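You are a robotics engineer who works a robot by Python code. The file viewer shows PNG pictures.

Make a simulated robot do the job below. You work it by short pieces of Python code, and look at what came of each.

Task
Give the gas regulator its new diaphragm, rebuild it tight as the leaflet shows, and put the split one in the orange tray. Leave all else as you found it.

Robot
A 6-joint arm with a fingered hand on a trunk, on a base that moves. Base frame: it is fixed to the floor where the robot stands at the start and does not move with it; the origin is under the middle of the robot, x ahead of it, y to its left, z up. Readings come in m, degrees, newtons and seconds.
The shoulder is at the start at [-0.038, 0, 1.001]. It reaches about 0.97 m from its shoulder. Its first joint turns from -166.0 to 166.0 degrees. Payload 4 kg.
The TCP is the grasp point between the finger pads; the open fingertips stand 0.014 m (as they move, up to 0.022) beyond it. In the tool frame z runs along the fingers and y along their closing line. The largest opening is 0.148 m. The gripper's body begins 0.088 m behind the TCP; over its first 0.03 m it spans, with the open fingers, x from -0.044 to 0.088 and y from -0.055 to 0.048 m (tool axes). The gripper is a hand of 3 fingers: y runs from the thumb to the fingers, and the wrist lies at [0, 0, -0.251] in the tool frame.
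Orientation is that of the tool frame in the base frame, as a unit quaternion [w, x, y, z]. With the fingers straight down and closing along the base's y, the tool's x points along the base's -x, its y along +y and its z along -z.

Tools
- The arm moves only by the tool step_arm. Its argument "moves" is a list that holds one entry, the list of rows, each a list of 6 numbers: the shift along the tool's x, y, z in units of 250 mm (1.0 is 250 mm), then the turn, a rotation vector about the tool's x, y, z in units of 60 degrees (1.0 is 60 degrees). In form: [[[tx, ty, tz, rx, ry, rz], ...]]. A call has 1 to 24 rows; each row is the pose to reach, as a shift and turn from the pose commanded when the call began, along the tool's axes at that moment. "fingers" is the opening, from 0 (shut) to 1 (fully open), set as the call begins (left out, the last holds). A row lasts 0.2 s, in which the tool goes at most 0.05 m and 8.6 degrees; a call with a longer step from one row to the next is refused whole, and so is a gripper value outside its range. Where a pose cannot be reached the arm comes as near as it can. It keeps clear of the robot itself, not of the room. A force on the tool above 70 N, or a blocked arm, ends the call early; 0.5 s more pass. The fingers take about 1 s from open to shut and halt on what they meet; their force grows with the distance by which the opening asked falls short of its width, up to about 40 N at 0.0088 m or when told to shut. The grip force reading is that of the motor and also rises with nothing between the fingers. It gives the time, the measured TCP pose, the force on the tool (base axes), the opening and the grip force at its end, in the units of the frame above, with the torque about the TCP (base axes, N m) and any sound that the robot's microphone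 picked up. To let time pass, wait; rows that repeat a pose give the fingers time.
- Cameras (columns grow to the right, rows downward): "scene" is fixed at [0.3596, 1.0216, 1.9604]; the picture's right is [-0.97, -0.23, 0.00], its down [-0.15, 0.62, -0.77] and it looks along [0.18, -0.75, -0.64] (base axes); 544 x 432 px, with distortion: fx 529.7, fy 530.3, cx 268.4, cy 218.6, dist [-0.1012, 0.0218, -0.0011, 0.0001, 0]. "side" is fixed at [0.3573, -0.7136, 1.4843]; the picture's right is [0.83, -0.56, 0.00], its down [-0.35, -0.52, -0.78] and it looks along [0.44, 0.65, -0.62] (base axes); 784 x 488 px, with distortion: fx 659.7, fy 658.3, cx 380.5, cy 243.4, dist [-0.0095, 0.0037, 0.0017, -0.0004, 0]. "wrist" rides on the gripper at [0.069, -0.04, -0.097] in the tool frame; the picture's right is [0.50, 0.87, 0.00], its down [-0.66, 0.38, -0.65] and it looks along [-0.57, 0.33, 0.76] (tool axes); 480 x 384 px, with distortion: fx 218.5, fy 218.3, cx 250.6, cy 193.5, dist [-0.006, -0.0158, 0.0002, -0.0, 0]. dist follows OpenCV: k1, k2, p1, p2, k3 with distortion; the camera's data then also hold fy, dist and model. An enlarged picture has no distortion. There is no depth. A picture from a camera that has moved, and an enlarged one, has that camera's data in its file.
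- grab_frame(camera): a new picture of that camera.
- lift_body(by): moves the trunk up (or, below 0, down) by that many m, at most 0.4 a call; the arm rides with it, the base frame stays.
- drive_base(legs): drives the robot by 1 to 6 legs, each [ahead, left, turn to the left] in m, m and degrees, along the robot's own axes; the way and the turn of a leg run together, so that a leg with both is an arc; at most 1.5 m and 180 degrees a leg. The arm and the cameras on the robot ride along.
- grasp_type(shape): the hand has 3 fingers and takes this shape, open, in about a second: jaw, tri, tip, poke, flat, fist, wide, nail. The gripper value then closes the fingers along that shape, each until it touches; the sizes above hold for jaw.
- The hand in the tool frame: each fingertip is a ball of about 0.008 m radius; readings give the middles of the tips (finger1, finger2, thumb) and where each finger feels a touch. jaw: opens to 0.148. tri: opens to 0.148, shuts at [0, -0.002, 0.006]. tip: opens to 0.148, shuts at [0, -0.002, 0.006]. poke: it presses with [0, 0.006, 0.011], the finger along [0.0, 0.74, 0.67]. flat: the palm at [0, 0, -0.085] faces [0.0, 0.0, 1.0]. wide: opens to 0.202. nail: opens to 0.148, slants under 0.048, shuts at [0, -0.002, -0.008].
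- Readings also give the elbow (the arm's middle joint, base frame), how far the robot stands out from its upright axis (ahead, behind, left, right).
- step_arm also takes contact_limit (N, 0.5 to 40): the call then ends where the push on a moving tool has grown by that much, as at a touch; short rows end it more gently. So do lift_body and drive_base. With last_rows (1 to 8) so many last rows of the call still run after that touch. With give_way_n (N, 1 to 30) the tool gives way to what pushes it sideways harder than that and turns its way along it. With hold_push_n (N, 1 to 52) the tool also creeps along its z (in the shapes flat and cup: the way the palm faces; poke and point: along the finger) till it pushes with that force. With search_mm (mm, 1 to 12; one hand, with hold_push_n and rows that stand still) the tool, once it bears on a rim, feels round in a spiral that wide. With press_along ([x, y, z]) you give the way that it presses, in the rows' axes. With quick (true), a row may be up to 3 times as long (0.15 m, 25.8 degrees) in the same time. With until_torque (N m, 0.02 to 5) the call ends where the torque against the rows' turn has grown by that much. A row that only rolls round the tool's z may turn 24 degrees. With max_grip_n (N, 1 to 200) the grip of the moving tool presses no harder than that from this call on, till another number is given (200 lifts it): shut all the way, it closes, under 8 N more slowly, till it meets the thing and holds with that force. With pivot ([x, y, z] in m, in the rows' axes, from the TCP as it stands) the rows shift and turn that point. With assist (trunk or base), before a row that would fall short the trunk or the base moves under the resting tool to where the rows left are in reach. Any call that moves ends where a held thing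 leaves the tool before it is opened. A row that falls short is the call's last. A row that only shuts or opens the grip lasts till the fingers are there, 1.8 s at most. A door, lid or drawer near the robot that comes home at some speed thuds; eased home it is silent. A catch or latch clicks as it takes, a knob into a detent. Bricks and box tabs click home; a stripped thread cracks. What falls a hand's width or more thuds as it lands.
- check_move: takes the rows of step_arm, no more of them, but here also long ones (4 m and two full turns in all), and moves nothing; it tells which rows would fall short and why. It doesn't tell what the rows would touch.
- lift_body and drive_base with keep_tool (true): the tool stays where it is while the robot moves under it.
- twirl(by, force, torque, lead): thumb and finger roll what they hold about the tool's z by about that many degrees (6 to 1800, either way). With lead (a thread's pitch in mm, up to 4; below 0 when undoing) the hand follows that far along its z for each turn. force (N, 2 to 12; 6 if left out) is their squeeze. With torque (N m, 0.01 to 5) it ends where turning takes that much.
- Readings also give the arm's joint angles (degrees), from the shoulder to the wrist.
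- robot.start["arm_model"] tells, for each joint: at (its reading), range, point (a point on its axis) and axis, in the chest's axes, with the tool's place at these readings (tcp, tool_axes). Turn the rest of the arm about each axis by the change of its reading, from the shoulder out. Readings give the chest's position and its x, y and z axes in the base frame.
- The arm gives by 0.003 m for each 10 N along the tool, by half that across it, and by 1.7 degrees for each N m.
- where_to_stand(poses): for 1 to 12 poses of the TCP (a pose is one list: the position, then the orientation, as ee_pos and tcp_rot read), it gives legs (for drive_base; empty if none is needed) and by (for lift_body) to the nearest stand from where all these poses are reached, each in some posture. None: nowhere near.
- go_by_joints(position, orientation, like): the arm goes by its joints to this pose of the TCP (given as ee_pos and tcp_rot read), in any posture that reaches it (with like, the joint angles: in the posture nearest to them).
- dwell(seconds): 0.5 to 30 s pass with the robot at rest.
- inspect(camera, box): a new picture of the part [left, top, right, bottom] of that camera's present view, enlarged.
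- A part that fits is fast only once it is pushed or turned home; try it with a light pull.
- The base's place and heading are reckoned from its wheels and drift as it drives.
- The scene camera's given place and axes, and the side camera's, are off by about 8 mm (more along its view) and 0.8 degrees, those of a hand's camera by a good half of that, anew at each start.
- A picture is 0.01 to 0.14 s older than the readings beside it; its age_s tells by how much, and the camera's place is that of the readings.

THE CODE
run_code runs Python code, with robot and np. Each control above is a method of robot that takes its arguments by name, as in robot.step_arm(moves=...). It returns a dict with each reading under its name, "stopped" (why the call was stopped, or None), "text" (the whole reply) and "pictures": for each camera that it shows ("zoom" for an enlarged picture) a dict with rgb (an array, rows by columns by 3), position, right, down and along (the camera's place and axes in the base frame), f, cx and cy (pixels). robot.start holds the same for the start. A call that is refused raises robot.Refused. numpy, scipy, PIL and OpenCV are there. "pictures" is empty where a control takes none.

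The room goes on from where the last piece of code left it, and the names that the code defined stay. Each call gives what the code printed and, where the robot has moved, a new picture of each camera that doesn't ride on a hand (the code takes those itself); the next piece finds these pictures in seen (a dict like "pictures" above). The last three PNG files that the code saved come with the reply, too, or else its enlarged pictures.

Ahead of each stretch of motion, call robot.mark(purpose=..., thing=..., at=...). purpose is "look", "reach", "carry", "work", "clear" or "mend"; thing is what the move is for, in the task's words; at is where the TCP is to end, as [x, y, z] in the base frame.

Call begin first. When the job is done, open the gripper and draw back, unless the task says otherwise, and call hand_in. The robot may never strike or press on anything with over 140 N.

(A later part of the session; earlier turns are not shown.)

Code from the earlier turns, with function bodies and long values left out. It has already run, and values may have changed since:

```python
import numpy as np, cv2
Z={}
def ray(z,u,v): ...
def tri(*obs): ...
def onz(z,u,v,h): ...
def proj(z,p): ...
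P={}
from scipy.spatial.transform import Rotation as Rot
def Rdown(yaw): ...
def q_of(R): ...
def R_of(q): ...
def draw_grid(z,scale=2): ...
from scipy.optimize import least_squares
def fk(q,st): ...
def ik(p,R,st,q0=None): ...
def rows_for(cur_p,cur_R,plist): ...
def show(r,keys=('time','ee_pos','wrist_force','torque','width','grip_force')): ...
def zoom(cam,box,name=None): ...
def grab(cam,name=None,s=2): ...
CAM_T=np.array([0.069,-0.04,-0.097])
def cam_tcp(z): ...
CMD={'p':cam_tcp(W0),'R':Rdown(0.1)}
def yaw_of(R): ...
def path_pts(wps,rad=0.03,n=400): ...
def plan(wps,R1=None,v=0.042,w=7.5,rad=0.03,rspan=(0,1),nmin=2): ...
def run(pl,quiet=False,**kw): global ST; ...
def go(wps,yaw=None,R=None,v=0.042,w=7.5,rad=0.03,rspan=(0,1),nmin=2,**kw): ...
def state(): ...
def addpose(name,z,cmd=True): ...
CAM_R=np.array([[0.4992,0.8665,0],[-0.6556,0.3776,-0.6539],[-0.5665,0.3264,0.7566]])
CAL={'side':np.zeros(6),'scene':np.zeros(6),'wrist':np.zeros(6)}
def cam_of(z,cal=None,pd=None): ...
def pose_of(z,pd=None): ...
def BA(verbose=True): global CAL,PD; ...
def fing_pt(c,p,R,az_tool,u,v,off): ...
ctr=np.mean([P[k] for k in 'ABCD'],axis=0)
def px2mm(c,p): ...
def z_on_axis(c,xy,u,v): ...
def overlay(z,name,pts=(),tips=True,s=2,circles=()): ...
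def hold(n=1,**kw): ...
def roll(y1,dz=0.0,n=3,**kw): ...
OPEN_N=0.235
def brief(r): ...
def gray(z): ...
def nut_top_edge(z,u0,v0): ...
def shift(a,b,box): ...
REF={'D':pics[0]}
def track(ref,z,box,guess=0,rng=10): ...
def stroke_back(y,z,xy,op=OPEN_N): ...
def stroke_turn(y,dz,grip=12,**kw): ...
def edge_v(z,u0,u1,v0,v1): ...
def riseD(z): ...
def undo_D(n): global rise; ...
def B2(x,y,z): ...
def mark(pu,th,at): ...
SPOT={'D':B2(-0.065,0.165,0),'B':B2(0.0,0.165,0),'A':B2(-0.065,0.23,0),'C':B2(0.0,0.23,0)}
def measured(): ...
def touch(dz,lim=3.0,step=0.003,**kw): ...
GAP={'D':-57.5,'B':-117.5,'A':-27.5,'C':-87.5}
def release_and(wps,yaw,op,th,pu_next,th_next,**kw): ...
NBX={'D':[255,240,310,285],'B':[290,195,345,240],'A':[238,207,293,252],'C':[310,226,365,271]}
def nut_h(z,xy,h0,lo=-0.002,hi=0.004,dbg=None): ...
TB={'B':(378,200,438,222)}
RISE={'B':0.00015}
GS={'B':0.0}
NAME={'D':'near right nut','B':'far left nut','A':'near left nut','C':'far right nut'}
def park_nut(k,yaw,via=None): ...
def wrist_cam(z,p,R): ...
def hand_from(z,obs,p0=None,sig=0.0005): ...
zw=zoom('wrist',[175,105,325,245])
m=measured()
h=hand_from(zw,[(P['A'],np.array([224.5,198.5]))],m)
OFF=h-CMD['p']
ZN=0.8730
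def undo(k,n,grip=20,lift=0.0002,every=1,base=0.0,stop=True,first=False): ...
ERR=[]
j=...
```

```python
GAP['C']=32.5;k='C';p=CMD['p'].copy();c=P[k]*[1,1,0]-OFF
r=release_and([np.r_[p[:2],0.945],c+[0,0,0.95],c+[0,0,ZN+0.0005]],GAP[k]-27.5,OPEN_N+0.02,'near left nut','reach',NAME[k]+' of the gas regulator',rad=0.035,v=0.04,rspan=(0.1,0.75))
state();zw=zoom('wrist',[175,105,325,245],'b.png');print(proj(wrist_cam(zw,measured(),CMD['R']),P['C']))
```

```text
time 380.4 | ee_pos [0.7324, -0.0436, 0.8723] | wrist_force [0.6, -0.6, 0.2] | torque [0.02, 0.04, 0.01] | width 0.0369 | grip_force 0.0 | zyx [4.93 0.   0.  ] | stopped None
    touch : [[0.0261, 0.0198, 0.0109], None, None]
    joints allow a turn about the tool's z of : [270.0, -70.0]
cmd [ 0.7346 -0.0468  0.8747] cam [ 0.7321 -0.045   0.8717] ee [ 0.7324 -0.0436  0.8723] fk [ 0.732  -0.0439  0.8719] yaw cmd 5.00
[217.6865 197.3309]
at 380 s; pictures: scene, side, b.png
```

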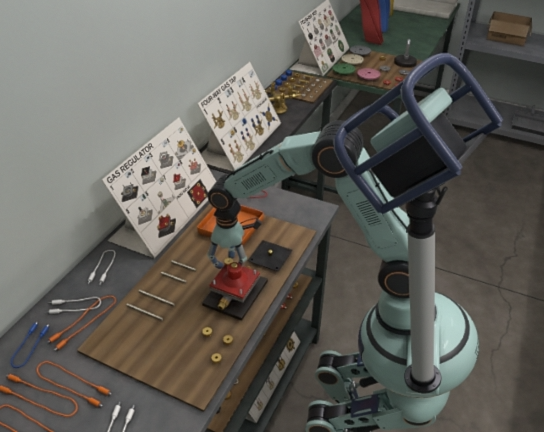

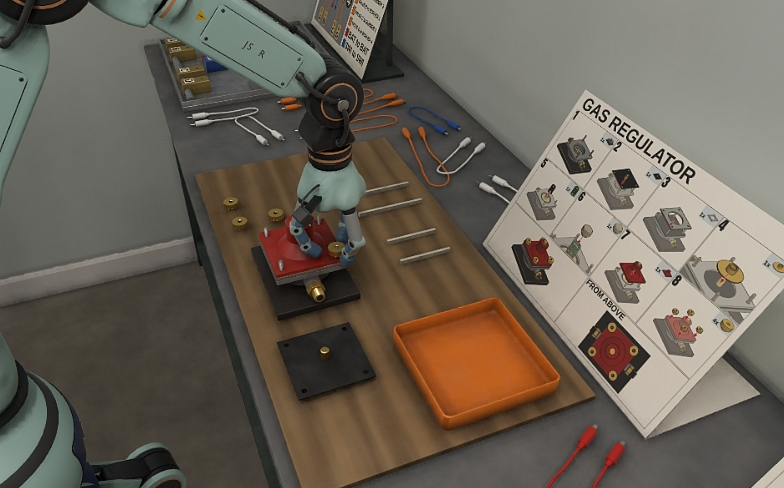

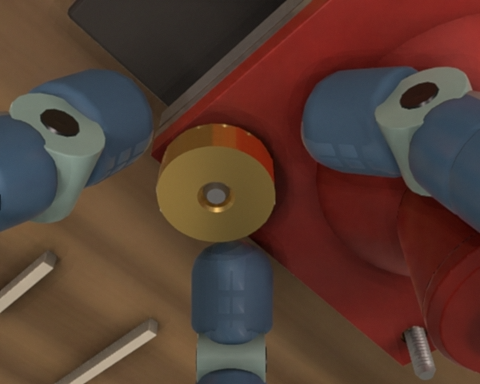

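```python
h=hand_from(zw,[(P['C'],np.array([216,195]))]);OFF=h-CMD['p'];print(OFF);ERR.clear()
mark('work',NAME['C']+' of the gas regulator',np.r_[P['C'][:2],ZN])
j=undo('C',6,every=3,first=True);print(j)
```

```text
[-0.0023  0.0029 -0.0025]
rise 0.26 0.0 0.92 [-2.3  2.9 -2.5] | t 389.8 z 0.8733 F [2.8, 1.5, 0.0] Tz -0.01 w 0.0224 g 20.2  
rise 0.54 0.0 0.93 [-1.6  1.6 -2.2] | t 397.8 z 0.8714 F [2.6, 1.4, -1.1] Tz -0.02 w 0.0215 g 20.0  
None
at 398 s; pictures: scene, side, a.png
```

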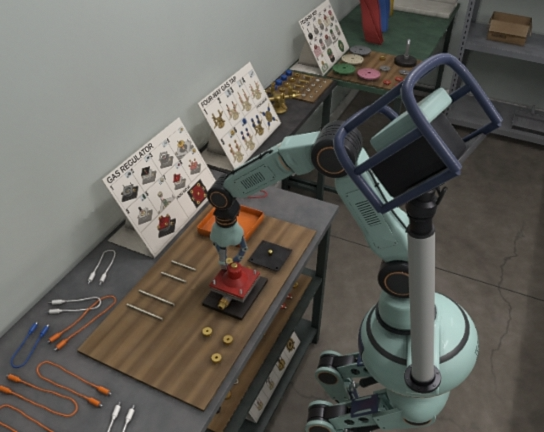

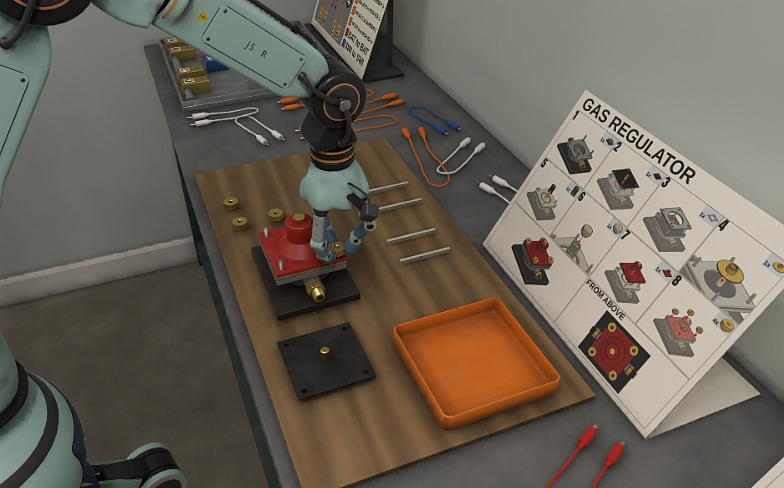

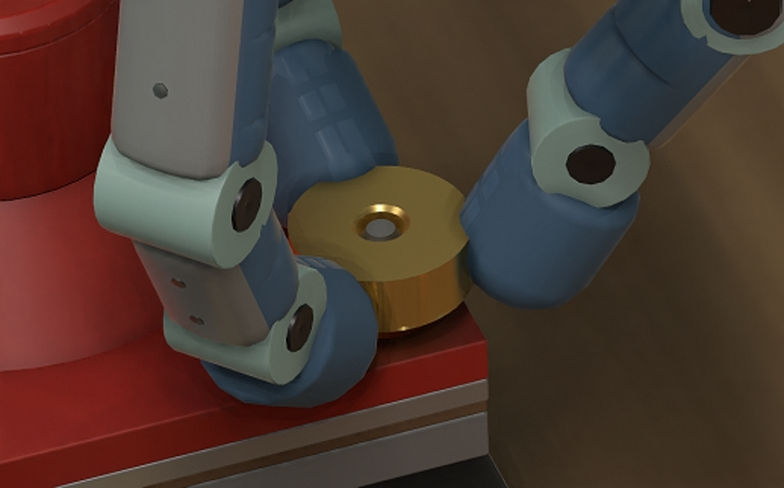

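```python
TB['C']=(352,198,412,219)
j=undo('C',15,grip=20,every=5)
if not j: j=undo('C',max(1,int((0.00465-RISE['C'])/0.00014)),grip=20,every=5)
if not j: j=undo('C',9,grip=14,lift=0.0015,every=1)
print(j)
```

```text
rise 1.06 0.0 0.95 [-1.6  1.5 -2.3] | t 411.9 z 0.8730 F [0.4, -0.6, -2.4] Tz -0.06 w 0.0219 g 15.2  
rise 1.72 -1.0 0.94 [-1.2  1.4 -2.2] | t 426.4 z 0.8722 F [1.2, 0.6, 0.7] Tz 0.01 w 0.0220 g 20.4  
rise 2.42 -1.0 0.93 [-0.8  1.  -2.3] | t 442.9 z 0.8734 F [2.7, 2.1, 0.0] Tz -0.04 w 0.0211 g 19.7  
rise 2.97 -1.0 0.93 [-0.7  1.2 -2.5] | t 457.7 z 0.8744 F [-0.5, -0.1, 0.0] Tz 0.01 w 0.0215 g 13.9  
rise 3.69 -1.0 0.92 [-0.7  1.2 -2.4] | t 473.8 z 0.8765 F [0.0, -0.1, -0.3] Tz -0.01 w 0.0237 g 13.8  
rise 4.41 -2.0 0.91 [-0.5  1.4 -2.4] | t 488.7 z 0.8766 F [1.6, 0.3, 0.3] Tz -0.01 w 0.0214 g 18.3  
rise 4.58 -2.0 0.9 [-0.9  1.1 -2.3] | t 491.4 z 0.8775 F [4.3, 0.1, -0.7] Tz -0.04 w 0.0229 g 13.9  
rise 4.75 -2.0 0.92 [-0.9  1.1 -2.3] | t 494.5 z 0.8773 F [0.2, -1.9, -5.0] Tz -0.04 w 0.0217 g 14.0  
rise 4.89 -2.0 0.9 [-0.9  1.1 -2.3] | t 497.5 z 0.8775 F [-0.4, 2.0, 0.0] Tz -0.04 w 0.0204 g 12.1  
rise 7.22 1.0 0.91 [-0.9  1.1 -2.3] | t 500.2 z 0.8794 F [0.0, -0.2, -0.3] Tz -0.02 w 0.0206 g 9.9  
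JUMP
True
at 500 s; pictures: scene, side, a.png
```

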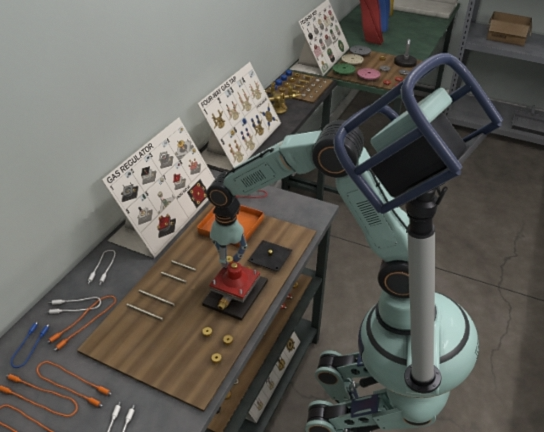

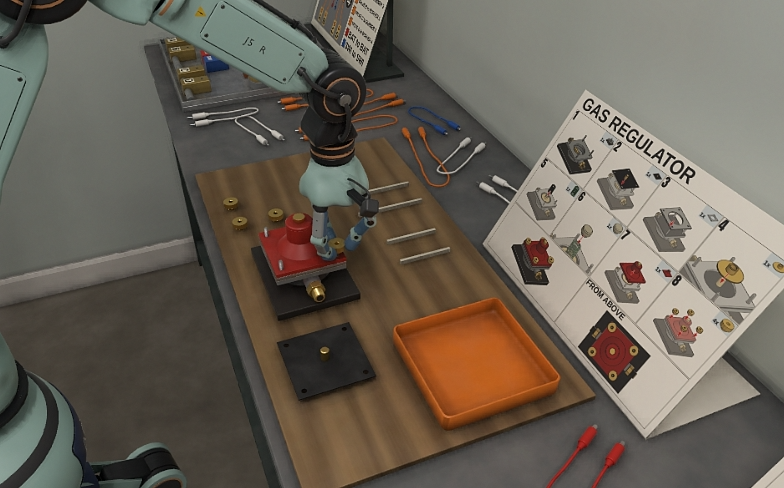

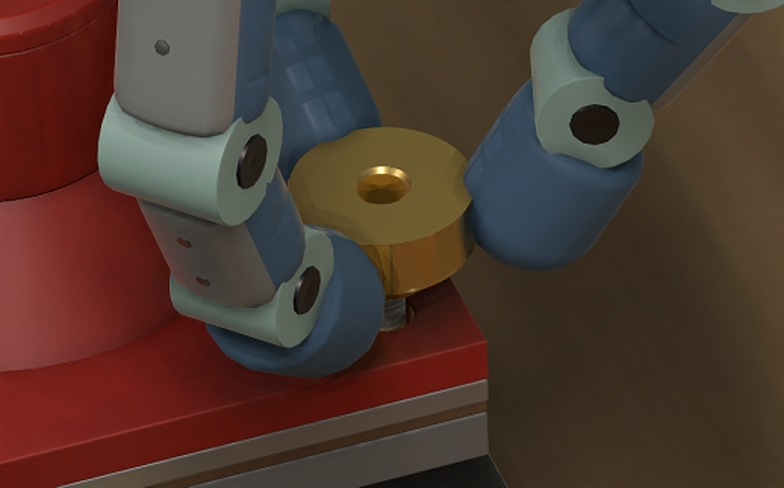

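```python
k='C';tg=SPOT[k]+[0,0,0.806];mark('carry',NAME[k]+' of the gas regulator',tg);p=CMD['p'].copy()
r=go([np.r_[p[:2],0.952],SPOT[k]+[0,0,0.945]-OFF,SPOT[k]+[0,0,0.813]-OFF],yaw=10,v=0.035,rad=0.03,rspan=(0.2,0.9))
assert r['width']>0.015 and not r['stopped']
r=touch(-0.010,lim=2.5)
zoom('scene',[175,305,255,375],'a.png');Z['s8']=zoom('side',[245,195,376,300],'b.png');
```

```text
time 503.8 | ee_pos [0.7482, 0.2271, 0.8128] | wrist_force [0.6, -0.3, 0.0] | torque [-0.01, 0.01, 0.0] | width 0.0212 | grip_force 9.9 | zyx [ 9.98  0.01 -0.11] | stopped None
    touch : [[0.0113, 0.0059, 0.0064], [-0.0095, 0.0056, 0.0065], [-0.0003, -0.013, 0.0063]]
    joints allow a turn about the tool's z of : [240.0, -100.0]
time 505.2 | ee_pos [0.7485, 0.2289, 0.8059] | wrist_force [0.0, -0.1, -0.4] | torque [-0.04, 0.02, 0.01] | width 0.0213 | grip_force 12.1 | zyx [ 9.98  0.01 -0.11] | stopped stopped in row 4: the force on the tool changed by as much as was asked; the commanded pose now lies on the row's line, as far along as the tool got
    touch : [[0.0118, 0.007, 0.0055], [-0.0114, 0.0058, 0.0063], [-0.0008, -0.0128, 0.0052]]
    joints allow a turn about the tool's z of : [240.0, -100.0]
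    stopped in row 4 : the force on the tool changed by as much as was asked; the commanded pose now lies on the row's line, as far along as the tool got
   measured [0.7486 0.2285 0.8061]
at 505 s; pictures: scene, side, a.png, b.png
```

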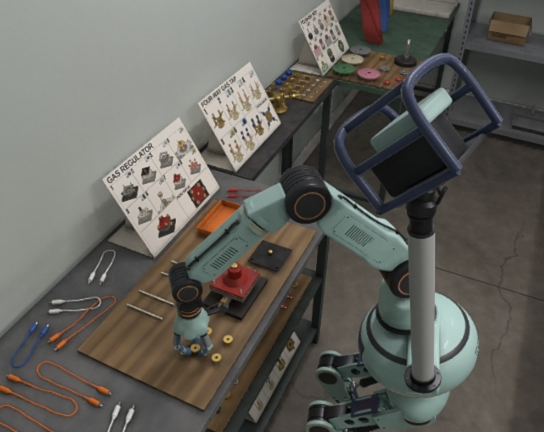

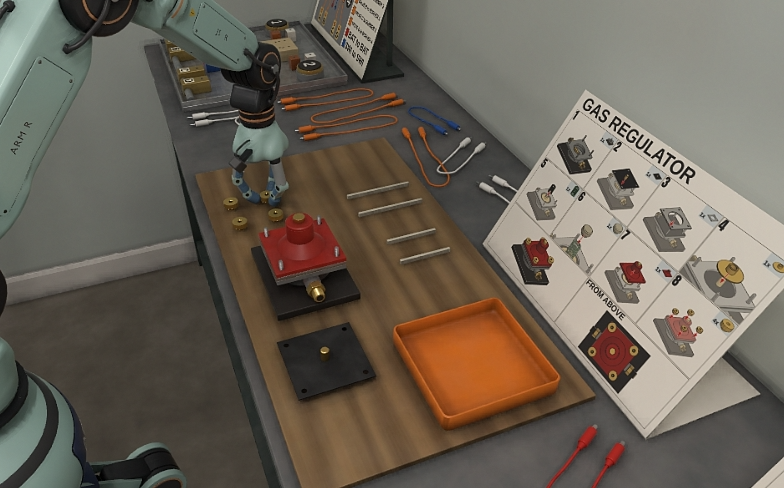

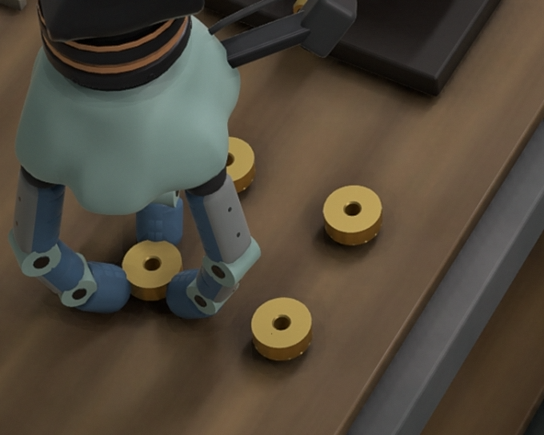

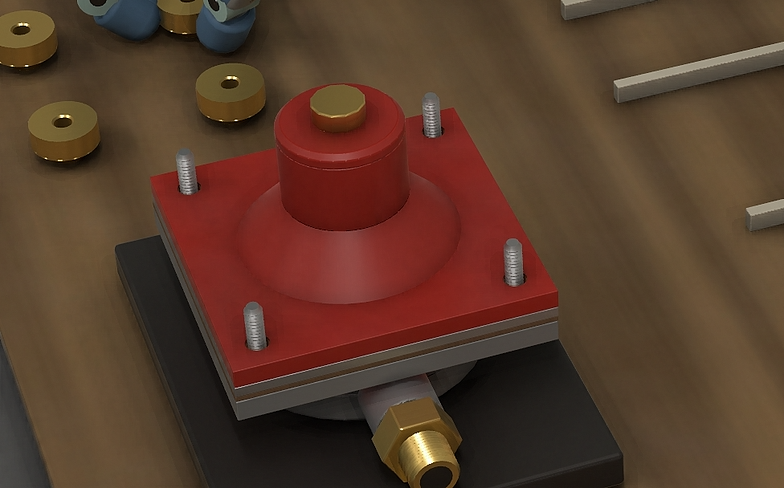

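```python
c8=cam_of(Z['s8'])
for k,uv in {'A':(184.5,153),'B':(431,96),'C':(513,242.5),'D':(253,306)}.items(): print(k,proj(c8,P[k])-uv)
p=CMD['p'].copy();OFF=np.array([-0.0008,0.0015,-0.002]);c=ctr*[1,1,0]-OFF
mark('clear','far right nut',p+[0,0,0.03])
run([(p+[0,0,0.0006],CMD['R']),(p+[0,0,0.0012],CMD['R']),(p+[0,0,0.003],CMD['R'])],fingers=OPEN_N+0.02,quiet=True)
mark('reach','red cover of the gas regulator',c+[0,0,0.893])
pl=plan([np.r_[p[:2],0.95],c+[0,0,0.96],c+[0,0,0.893]],Rdown(-12.05),v=0.035,rad=0.035,rspan=(0.1,0.75))
run(pl[:3],quiet=True) if False else None
r=run(pl,fingers=0.40)
state();zw=zoom('wrist',[150,85,350,265],'a.png');zoom('side',[245,175,376,300],'b.png');
```

```text
A [ 0.5556 -1.4885]
B [ 0.6355 -0.7188]
C [ 0.2951 -0.9202]
D [ 0.5239 -0.2543]
time 510.6 | ee_pos [0.7017, 0.005, 0.8933] | wrist_force [-0.1, -0.1, 0.0] | torque [0.0, -0.01, -0.01] | width 0.0584 | grip_force 0.0 | zyx [-11.93  -0.23   0.02] | stopped None
    joints allow a turn about the tool's z of : [250.0, -90.0]
cmd [0.7017 0.0033 0.895 ] cam [0.7023 0.0039 0.8941] ee [0.7017 0.005  0.8933] fk [0.7004 0.0063 0.8925] yaw cmd -12.05
at 511 s; pictures: scene, side, a.png, b.png
```

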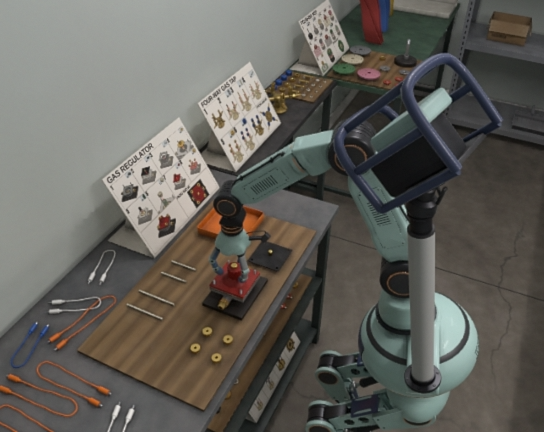

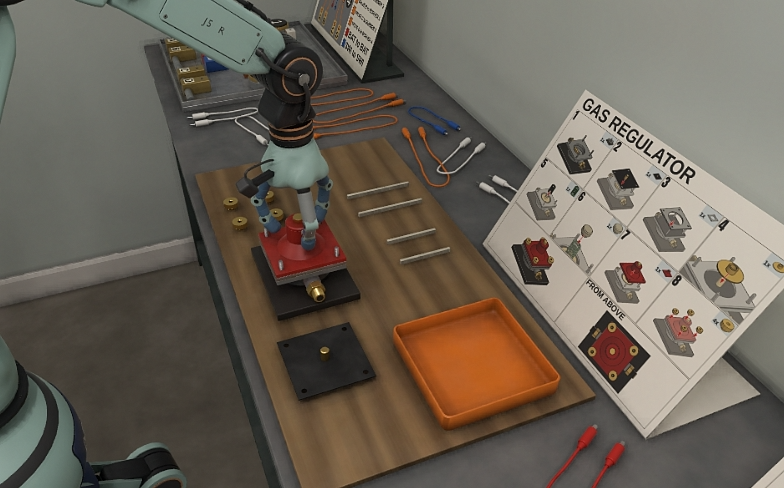

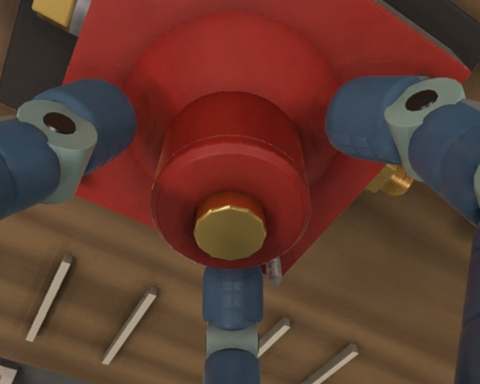

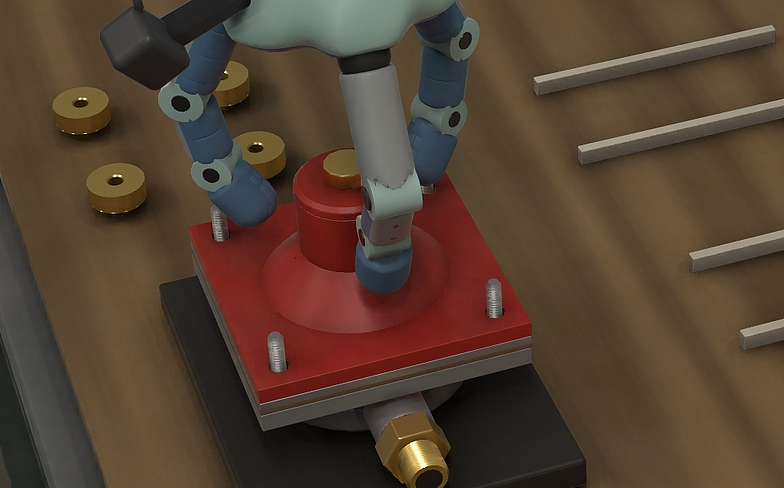

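```python
mark('carry','red cover of the gas regulator',CMD['p']+[0,0,0.08])
r=hold(1,fingers=0.0,max_grip_n=24)
COVER0={'w':grab('wrist'),'cmd':CMD['p'].copy(),'m':measured(),'R':CMD['R']}
p=CMD['p'].copy()
r=run([(p+[0,0,d],CMD['R']) for d in (0.001,0.003,0.006,0.010,0.015,0.02,0.025,0.03)],contact_limit=12)
zoom('side',[245,175,376,300],'a.png');zoom('scene',[195,235,275,315],'b.png');
```

```text
time 511.9 | ee_pos [0.7018, 0.005, 0.8929] | wrist_force [-0.3, 1.2, -0.8] | torque [0.01, -0.02, 0.04] | width 0.0373 | grip_force 16.8 | zyx [-11.93  -0.23   0.02] | stopped None
    mean force : [-0.18, 0.12, 0.31]
    touch : [[0.0187, 0.0102, 0.006], [-0.0177, 0.0105, 0.0054], [-0.0003, -0.0209, 0.0053]]
    joints allow a turn about the tool's z of : [250.0, -90.0]
time 513.9 | ee_pos [0.7002, 0.0051, 0.9243] | wrist_force [-0.4, 0.9, -2.6] | torque [0.03, -0.01, -0.04] | width 0.0375 | grip_force 24.4 | zyx [-11.93  -0.23   0.02] | stopped None
    touch : [[0.0183, 0.0115, 0.0059], [-0.0188, 0.0097, 0.0045], [-0.0003, -0.0208, 0.0052]]
    joints allow a turn about the tool's z of : [250.0, -90.0]
at 514 s; pictures: scene, side, a.png, b.png
```

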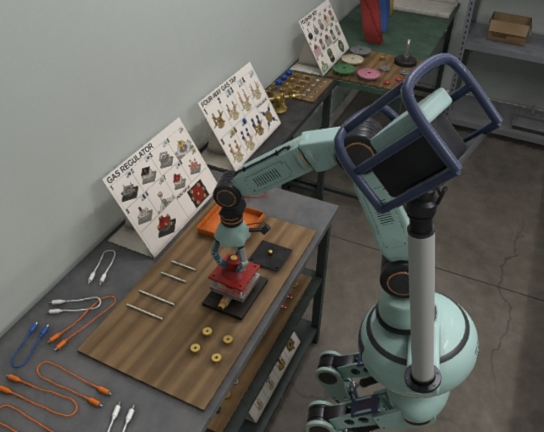

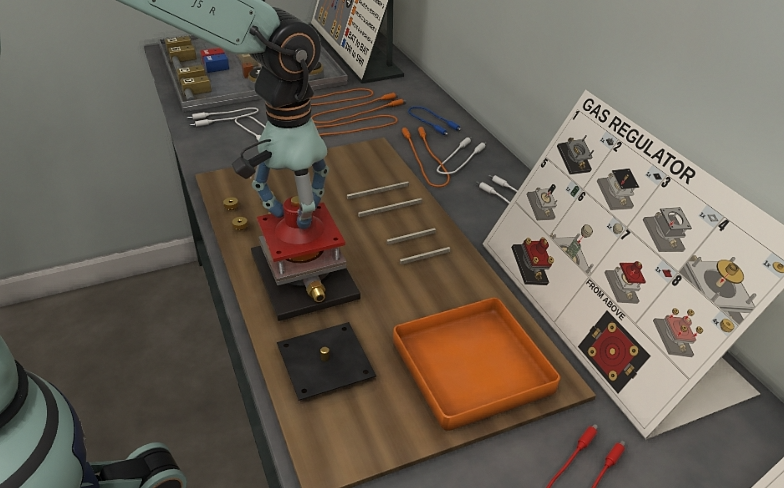

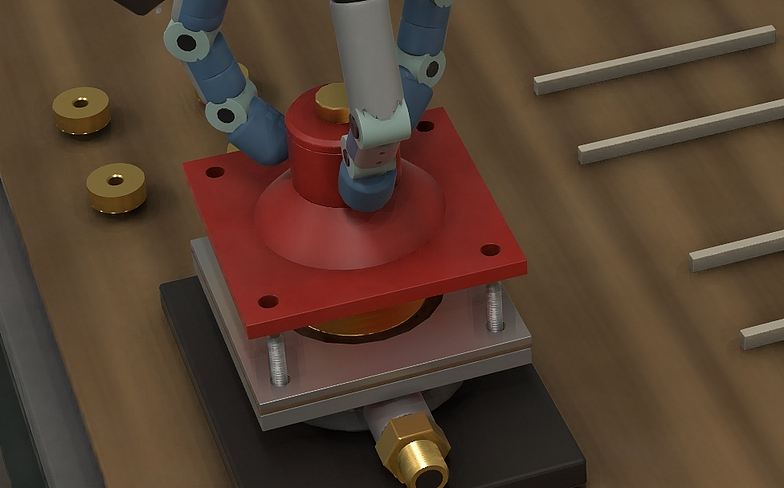

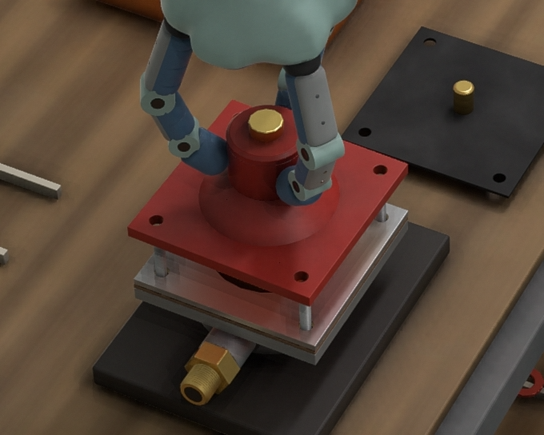

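```python
RL=np.mean([P[k] for k in('r1n','r1f','r2n','r2f')],axis=0);RS=np.mean([P[k] for k in('r3n','r3f','r4n','r4f')],axis=0);print(RL,RS)
tg=RL*[1,1,0]+[0,0,0.843];mark('carry','red cover of the gas regulator',tg)
p=CMD['p'].copy()
r=go([np.r_[p[:2],0.995],RL*[1,1,0]+[0,0,0.97]-OFF,tg+[0,0,0.007]-OFF],v=0.03,rad=0.03)
r=touch(-0.012,lim=3)
zoom('side',[335,160,466,250],'a.png');Z['s9']=zoom('side',[245,195,376,300],'b.png');Z['c9']=zoom('scene',[195,245,275,315],'c.png');
```

```text
[0.9273 0.1092 0.7993] [ 0.8957 -0.0374  0.7997]
time 517.8 | ee_pos [0.928, 0.1078, 0.8498] | wrist_force [0.4, 0.2, -2.9] | torque [0.02, -0.02, 0.0] | width 0.0375 | grip_force 23.9 | zyx [-11.93  -0.23   0.02] | stopped None
    touch : [[0.0181, 0.0107, 0.0065], [-0.0185, 0.0099, 0.005], [0.0002, -0.0208, 0.0055]]
    joints allow a turn about the tool's z of : [240.0, -100.0]
time 519.2 | ee_pos [0.9275, 0.1072, 0.842] | wrist_force [-0.1, 0.8, -2.0] | torque [0.04, 0.01, 0.0] | width 0.0381 | grip_force 24.3 | zyx [-11.93  -0.11   0.01] | stopped stopped in row 4: the force on the tool changed by as much as was asked; the commanded pose now lies on the row's line, as far along as the tool got
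    touch : [[0.0181, 0.0114, 0.0057], [-0.0184, 0.0102, 0.0052], [-0.0004, -0.0213, 0.005]]
    joints allow a turn about the tool's z of : [240.0, -100.0]
    stopped in row 4 : the force on the tool changed by as much as was asked; the commanded pose now lies on the row's line, as far along as the tool got
   measured [0.9276 0.1076 0.8421]
at 519 s; pictures: scene, side, a.png, b.png, c.png
```

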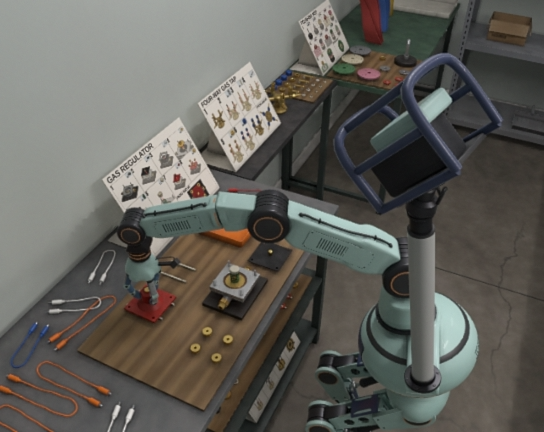

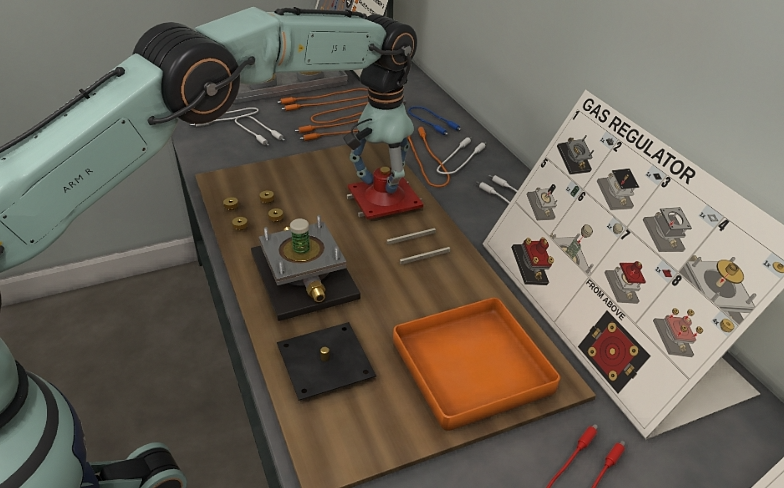

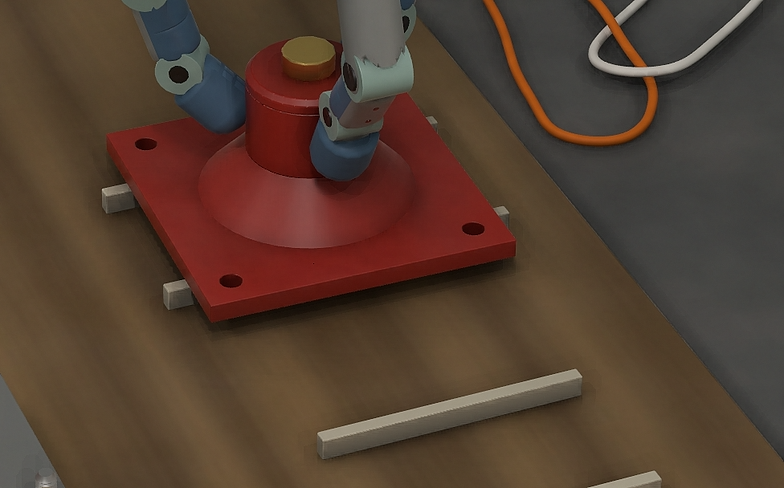

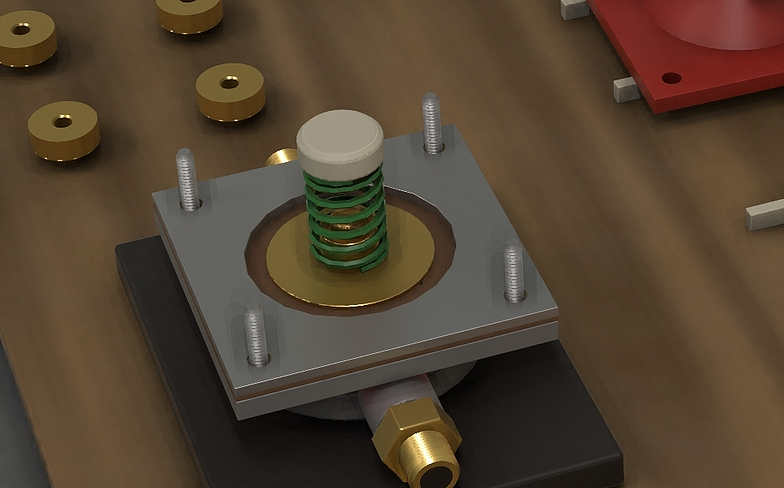

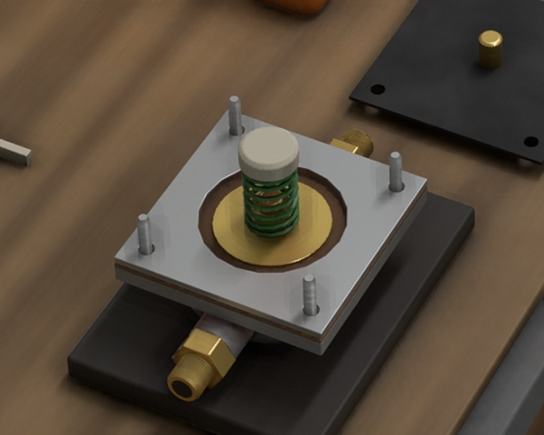

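```python
Z['s10']=zoom('side',[268,213,336,270],'a.png');Z['c10']=zoom('scene',[215,258,255,294],'b.png');Z['s11']=zoom('side',[255,240,355,290],'c.png')
COVER_PARK={'cmd':CMD['p'].copy(),'m':measured(),'w':grab('wrist')}
```

```text
at 519 s; pictures: a.png, b.png, c.png
```

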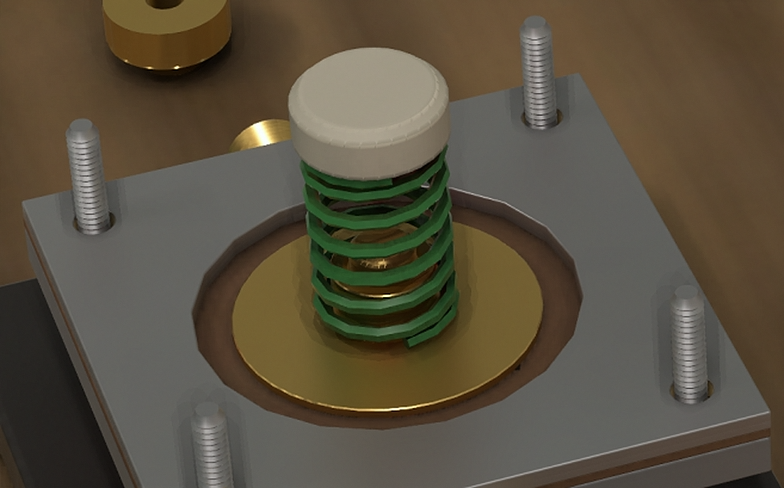

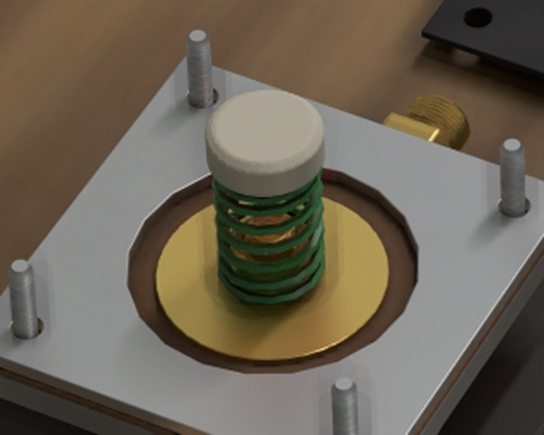

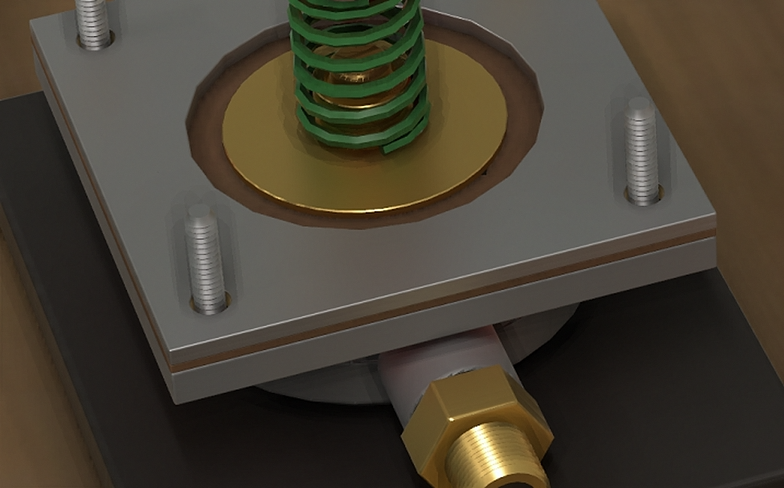

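```python
cs=cam_of(Z['s10']);cc=cam_of(Z['c10']);c11=cam_of(Z['s11'])
cap,e=tri((cs,368.5,93),(cc,265,127));print('cap top',cap,e,'dia',161*px2mm(cs,cap))
print('cap rim front top/bottom',z_on_axis(cs,cap+0.0144*np.array([-0.43,-0.9,0]),373,149),z_on_axis(cs,cap+0.0144*np.array([-0.43,-0.9,0]),374,179))
pl_,e=tri((cs,387.5,312),(cc,272,272));print('plate',pl_,e,'dia',311*px2mm(cs,pl_))
h,e=tri((cs,387,308),(cc,273,270));print('ring hole',h,e,'dia',391*px2mm(cs,h))
print('spring dia',146*px2mm(cs,pl_+[0,0,0.02]))
for nm,a,b in [('A',(94,224),(344,450)),('B',(541,119),(27,327)),('C',(692,392),(203,97))]: print(nm,z_on_axis(cs,P[nm],*a))
cD=B2(-0.054,-0.054,0);cC=B2(0.054,-0.054,0)
for v in (351,364,373,403): print('corner D',z_on_axis(c11,cD,170+(v-351)*0.1,v))
for v in (213,228,237,267): print('corner C',z_on_axis(c11,cC,716,v))
print('corners',onz(c11,169,351,0.8497),cD,onz(c11,716,213,0.8497),cC)
```

```text
cap top [0.7006 0.0044 0.8969] [0.1, 0.1] dia 28.133939269793316
cap rim front top/bottom [ 0.6942 -0.0085  0.8954] [ 0.6939 -0.0083  0.8889]
plate [0.7006 0.0044 0.8477] [0.3, 0.3] dia 56.03626474255452
ring hole [0.7005 0.0044 0.8486] [0.2, 0.2] dia 70.40990013678348
spring dia 25.983729256766292
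A [0.6675 0.056  0.8484]
B [0.7515 0.0379 0.8486]
C [ 0.734  -0.0459  0.8483]
corner D [ 0.6369 -0.0367  0.8491]
corner D [ 0.6368 -0.0367  0.8459]
corner D [ 0.6368 -0.0367  0.8437]
corner D [ 0.6367 -0.0367  0.8362]
corner C [ 0.7422 -0.0591  0.8491]
corner C [ 0.7421 -0.0591  0.8453]
corner C [ 0.7421 -0.059   0.843 ]
corner C [ 0.7419 -0.0589  0.8354]
corners [ 0.6365 -0.0372  0.8497] [ 0.6368 -0.0367  0.    ] [ 0.7418 -0.0598  0.8497] [ 0.7425 -0.0593  0.    ]
at 519 s; pictures: none, as the robot has not moved
```

```python
CTR=np.array([0.7007,0.0046,0]);OFF=np.array([-0.0005,0.0012,-0.0018])
p=CMD['p'].copy();c=CTR-OFF
r=release_and([np.r_[p[:2],0.94],c+[0,0,0.965],c+[0,0,0.8985]],-12.05,0.36,'red cover','reach','spring cap of the gas regulator',rad=0.035,v=0.035)
state();zw=zoom('wrist',[175,105,325,245],'a.png');zoom('side',[255,185,355,270],'b.png');print(proj(wrist_cam(zw,measured(),CMD['R']),cap))
```

```text
time 524.0 | ee_pos [0.702, 0.0025, 0.8966] | wrist_force [0.4, 0.7, 0.0] | torque [0.01, -0.03, 0.01] | width 0.0532 | grip_force 0.1 | zyx [-11.93  -0.23   0.02] | stopped None
    joints allow a turn about the tool's z of : [250.0, -90.0]
cmd [0.7012 0.0034 0.9003] cam [0.7013 0.002  0.8969] ee [0.702  0.0025 0.8966] fk [0.7    0.0047 0.8954] yaw cmd -12.05
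[236.2482 198.5895]
at 524 s; pictures: scene, side, a.png, b.png
```

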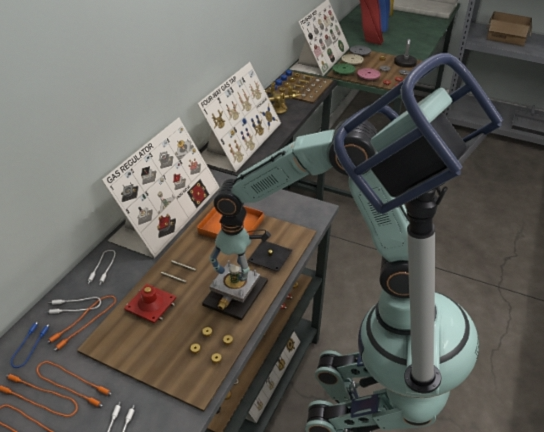

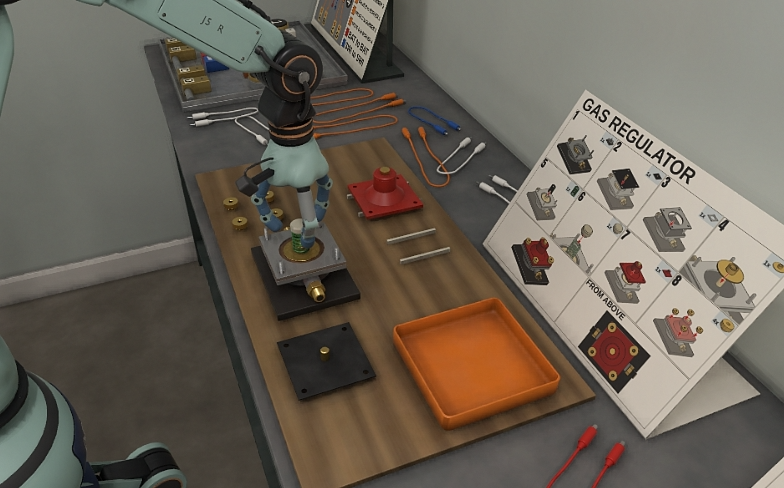

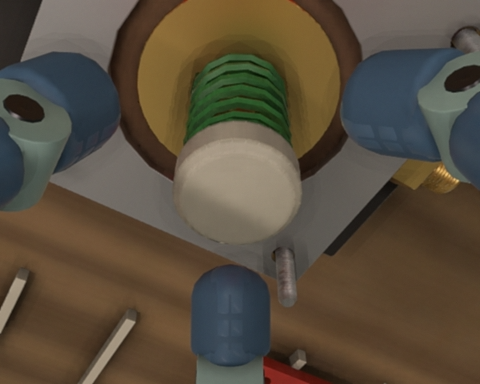

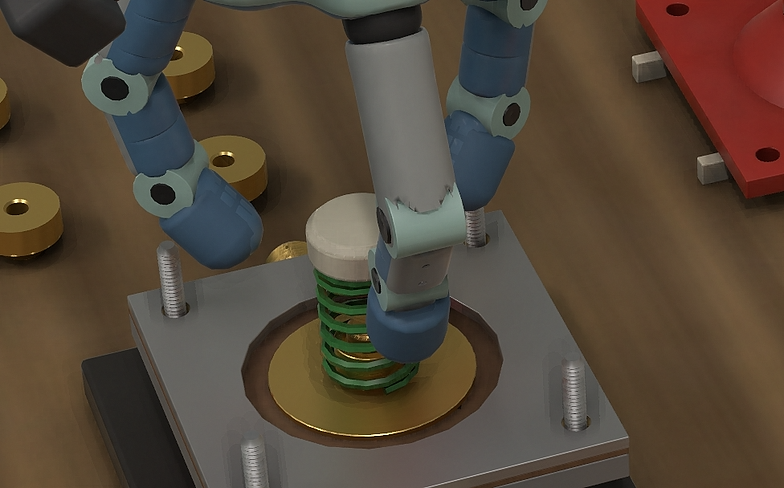

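```python
def grip_at(target,m=None,n=12,**kw):
    global OFF
    m=measured() if m is None else m;OFF=m-CMD['p'];p=np.array(target)-OFF
    return run([(p,CMD['R']),(p,CMD['R'])],fingers=0.0,max_grip_n=n,**kw)
h=hand_from(zw,[(cap,np.array([237.5,196]))]);print(h)
r=grip_at([0.7006,0.0044,0.8988],h,n=7)
if r['grip_force']<3: r=hold(1,fingers=0.0)
zoom('wrist',[175,105,325,245],'a.png');print(measured())
mark('carry','spring cap of the gas regulator',B2(0.075,0.165,0.807))
p=CMD['p'].copy()
r=run([(p+[0,0,d],CMD['R']) for d in (0.002,0.006,0.012,0.018,0.022)])
zoom('side',[255,175,355,260],'b.png');zoom('scene',[210,240,260,290],'c.png');
```

```text
[0.7015 0.0028 0.8966]
time 524.8 | ee_pos [0.6998, 0.0057, 0.8979] | wrist_force [0.3, -0.4, 0.3] | torque [-0.01, -0.02, -0.02] | width 0.0317 | grip_force 0.1 | zyx [-11.93  -0.23   0.02] | stopped None
    joints allow a turn about the tool's z of : [250.0, -90.0]
time 525.6 | ee_pos [0.6998, 0.0056, 0.8979] | wrist_force [-0.3, -0.3, 1.3] | torque [-0.05, 0.0, 0.01] | width 0.0229 | grip_force 4.7 | zyx [-11.93  -0.23   0.02] | stopped None
    mean force : [0.01, -0.53, 0.48]
    touch : [[0.0111, 0.0081, 0.0067], [-0.0137, 0.0088, 0.0062], [-0.0016, -0.0117, 0.0064]]
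    joints allow a turn about the tool's z of : [250.0, -90.0]
[0.7003 0.0057 0.8982]
time 526.9 | ee_pos [0.6996, 0.0043, 0.9217] | wrist_force [0.4, 1.2, 0.1] | torque [0.0, 0.01, 0.03] | width 0.022 | grip_force 5.4 | zyx [-11.93  -0.23   0.02] | stopped None
    touch : [[0.0106, 0.0084, 0.0062], [-0.0149, 0.0087, 0.005], [-0.0012, -0.0103, 0.0064]]
    joints allow a turn about the tool's z of : [250.0, -90.0]
at 527 s; pictures: scene, side, a.png, b.png, c.png
```

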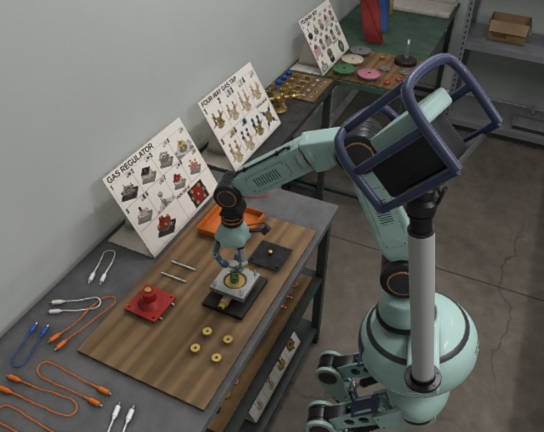

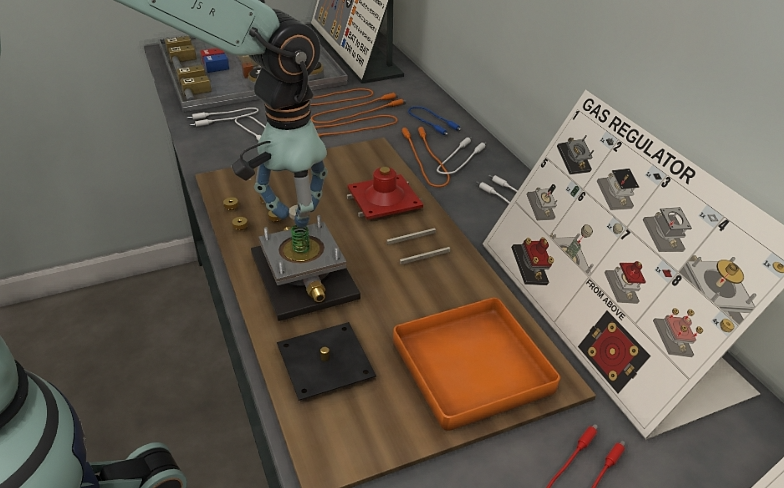

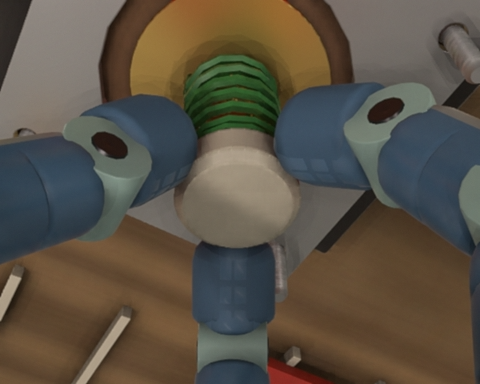

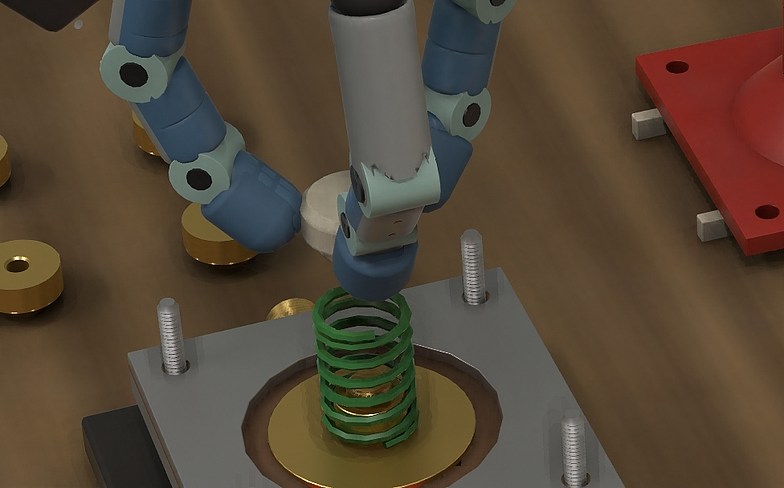

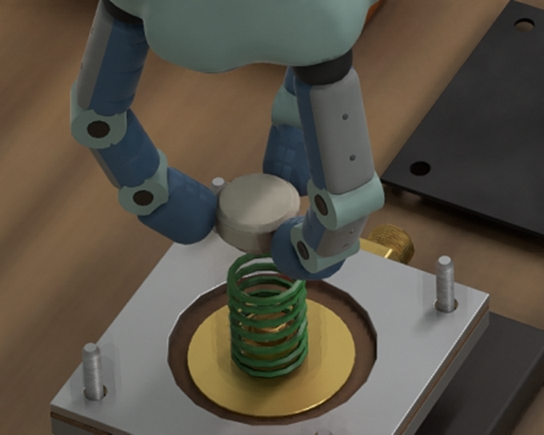

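```python
SPOT['cap']=B2(0.078,0.165,0);SPOT['spring']=B2(0.085,0.275,0);SPOT['plate']=B2(-0.02,0.31,0)
OFF=np.array([-0.0005,0.0008,-0.002])
p=CMD['p'].copy();s=SPOT['cap']-OFF
r=go([np.r_[p[:2],0.935],s+[0,0,0.92],s+[0,0,0.814]],yaw=-25,v=0.03,rad=0.03)
r=touch(-0.012,lim=2.0)
zoom('wrist',[175,105,325,245],'a.png');zoom('side',[275,180,345,230],'b.png');zoom('scene',[165,295,215,340],'c.png');
```

```text
time 529.7 | ee_pos [0.8117, 0.151, 0.8119] | wrist_force [0.6, -0.3, -0.7] | torque [-0.01, -0.03, -0.01] | width 0.0227 | grip_force 6.7 | zyx [-24.96  -0.14  -0.09] | stopped None
    touch : [[0.0111, 0.0096, 0.0062], [-0.0151, 0.0089, 0.0061], [-0.0014, -0.0113, 0.0062]]
    joints allow a turn about the tool's z of : [220.0, -120.0]
time 530.9 | ee_pos [0.8107, 0.1497, 0.8068] | wrist_force [0.0, 0.3, 1.4] | torque [-0.02, 0.01, 0.0] | width 0.0229 | grip_force 7.2 | zyx [-24.96  -0.11   0.02] | stopped stopped in row 3: the force on the tool changed by as much as was asked; the commanded pose now lies on the row's line, as far along as the tool got
    touch : [[0.0106, 0.0086, 0.005], [-0.0145, 0.0077, 0.0052], [-0.0006, -0.0105, 0.0054]]
    joints allow a turn about the tool's z of : [220.0, -120.0]
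    stopped in row 3 : the force on the tool changed by as much as was asked; the commanded pose now lies on the row's line, as far along as the tool got
   measured [0.8102 0.15   0.8071]
at 531 s; pictures: scene, side, a.png, b.png, c.png
```

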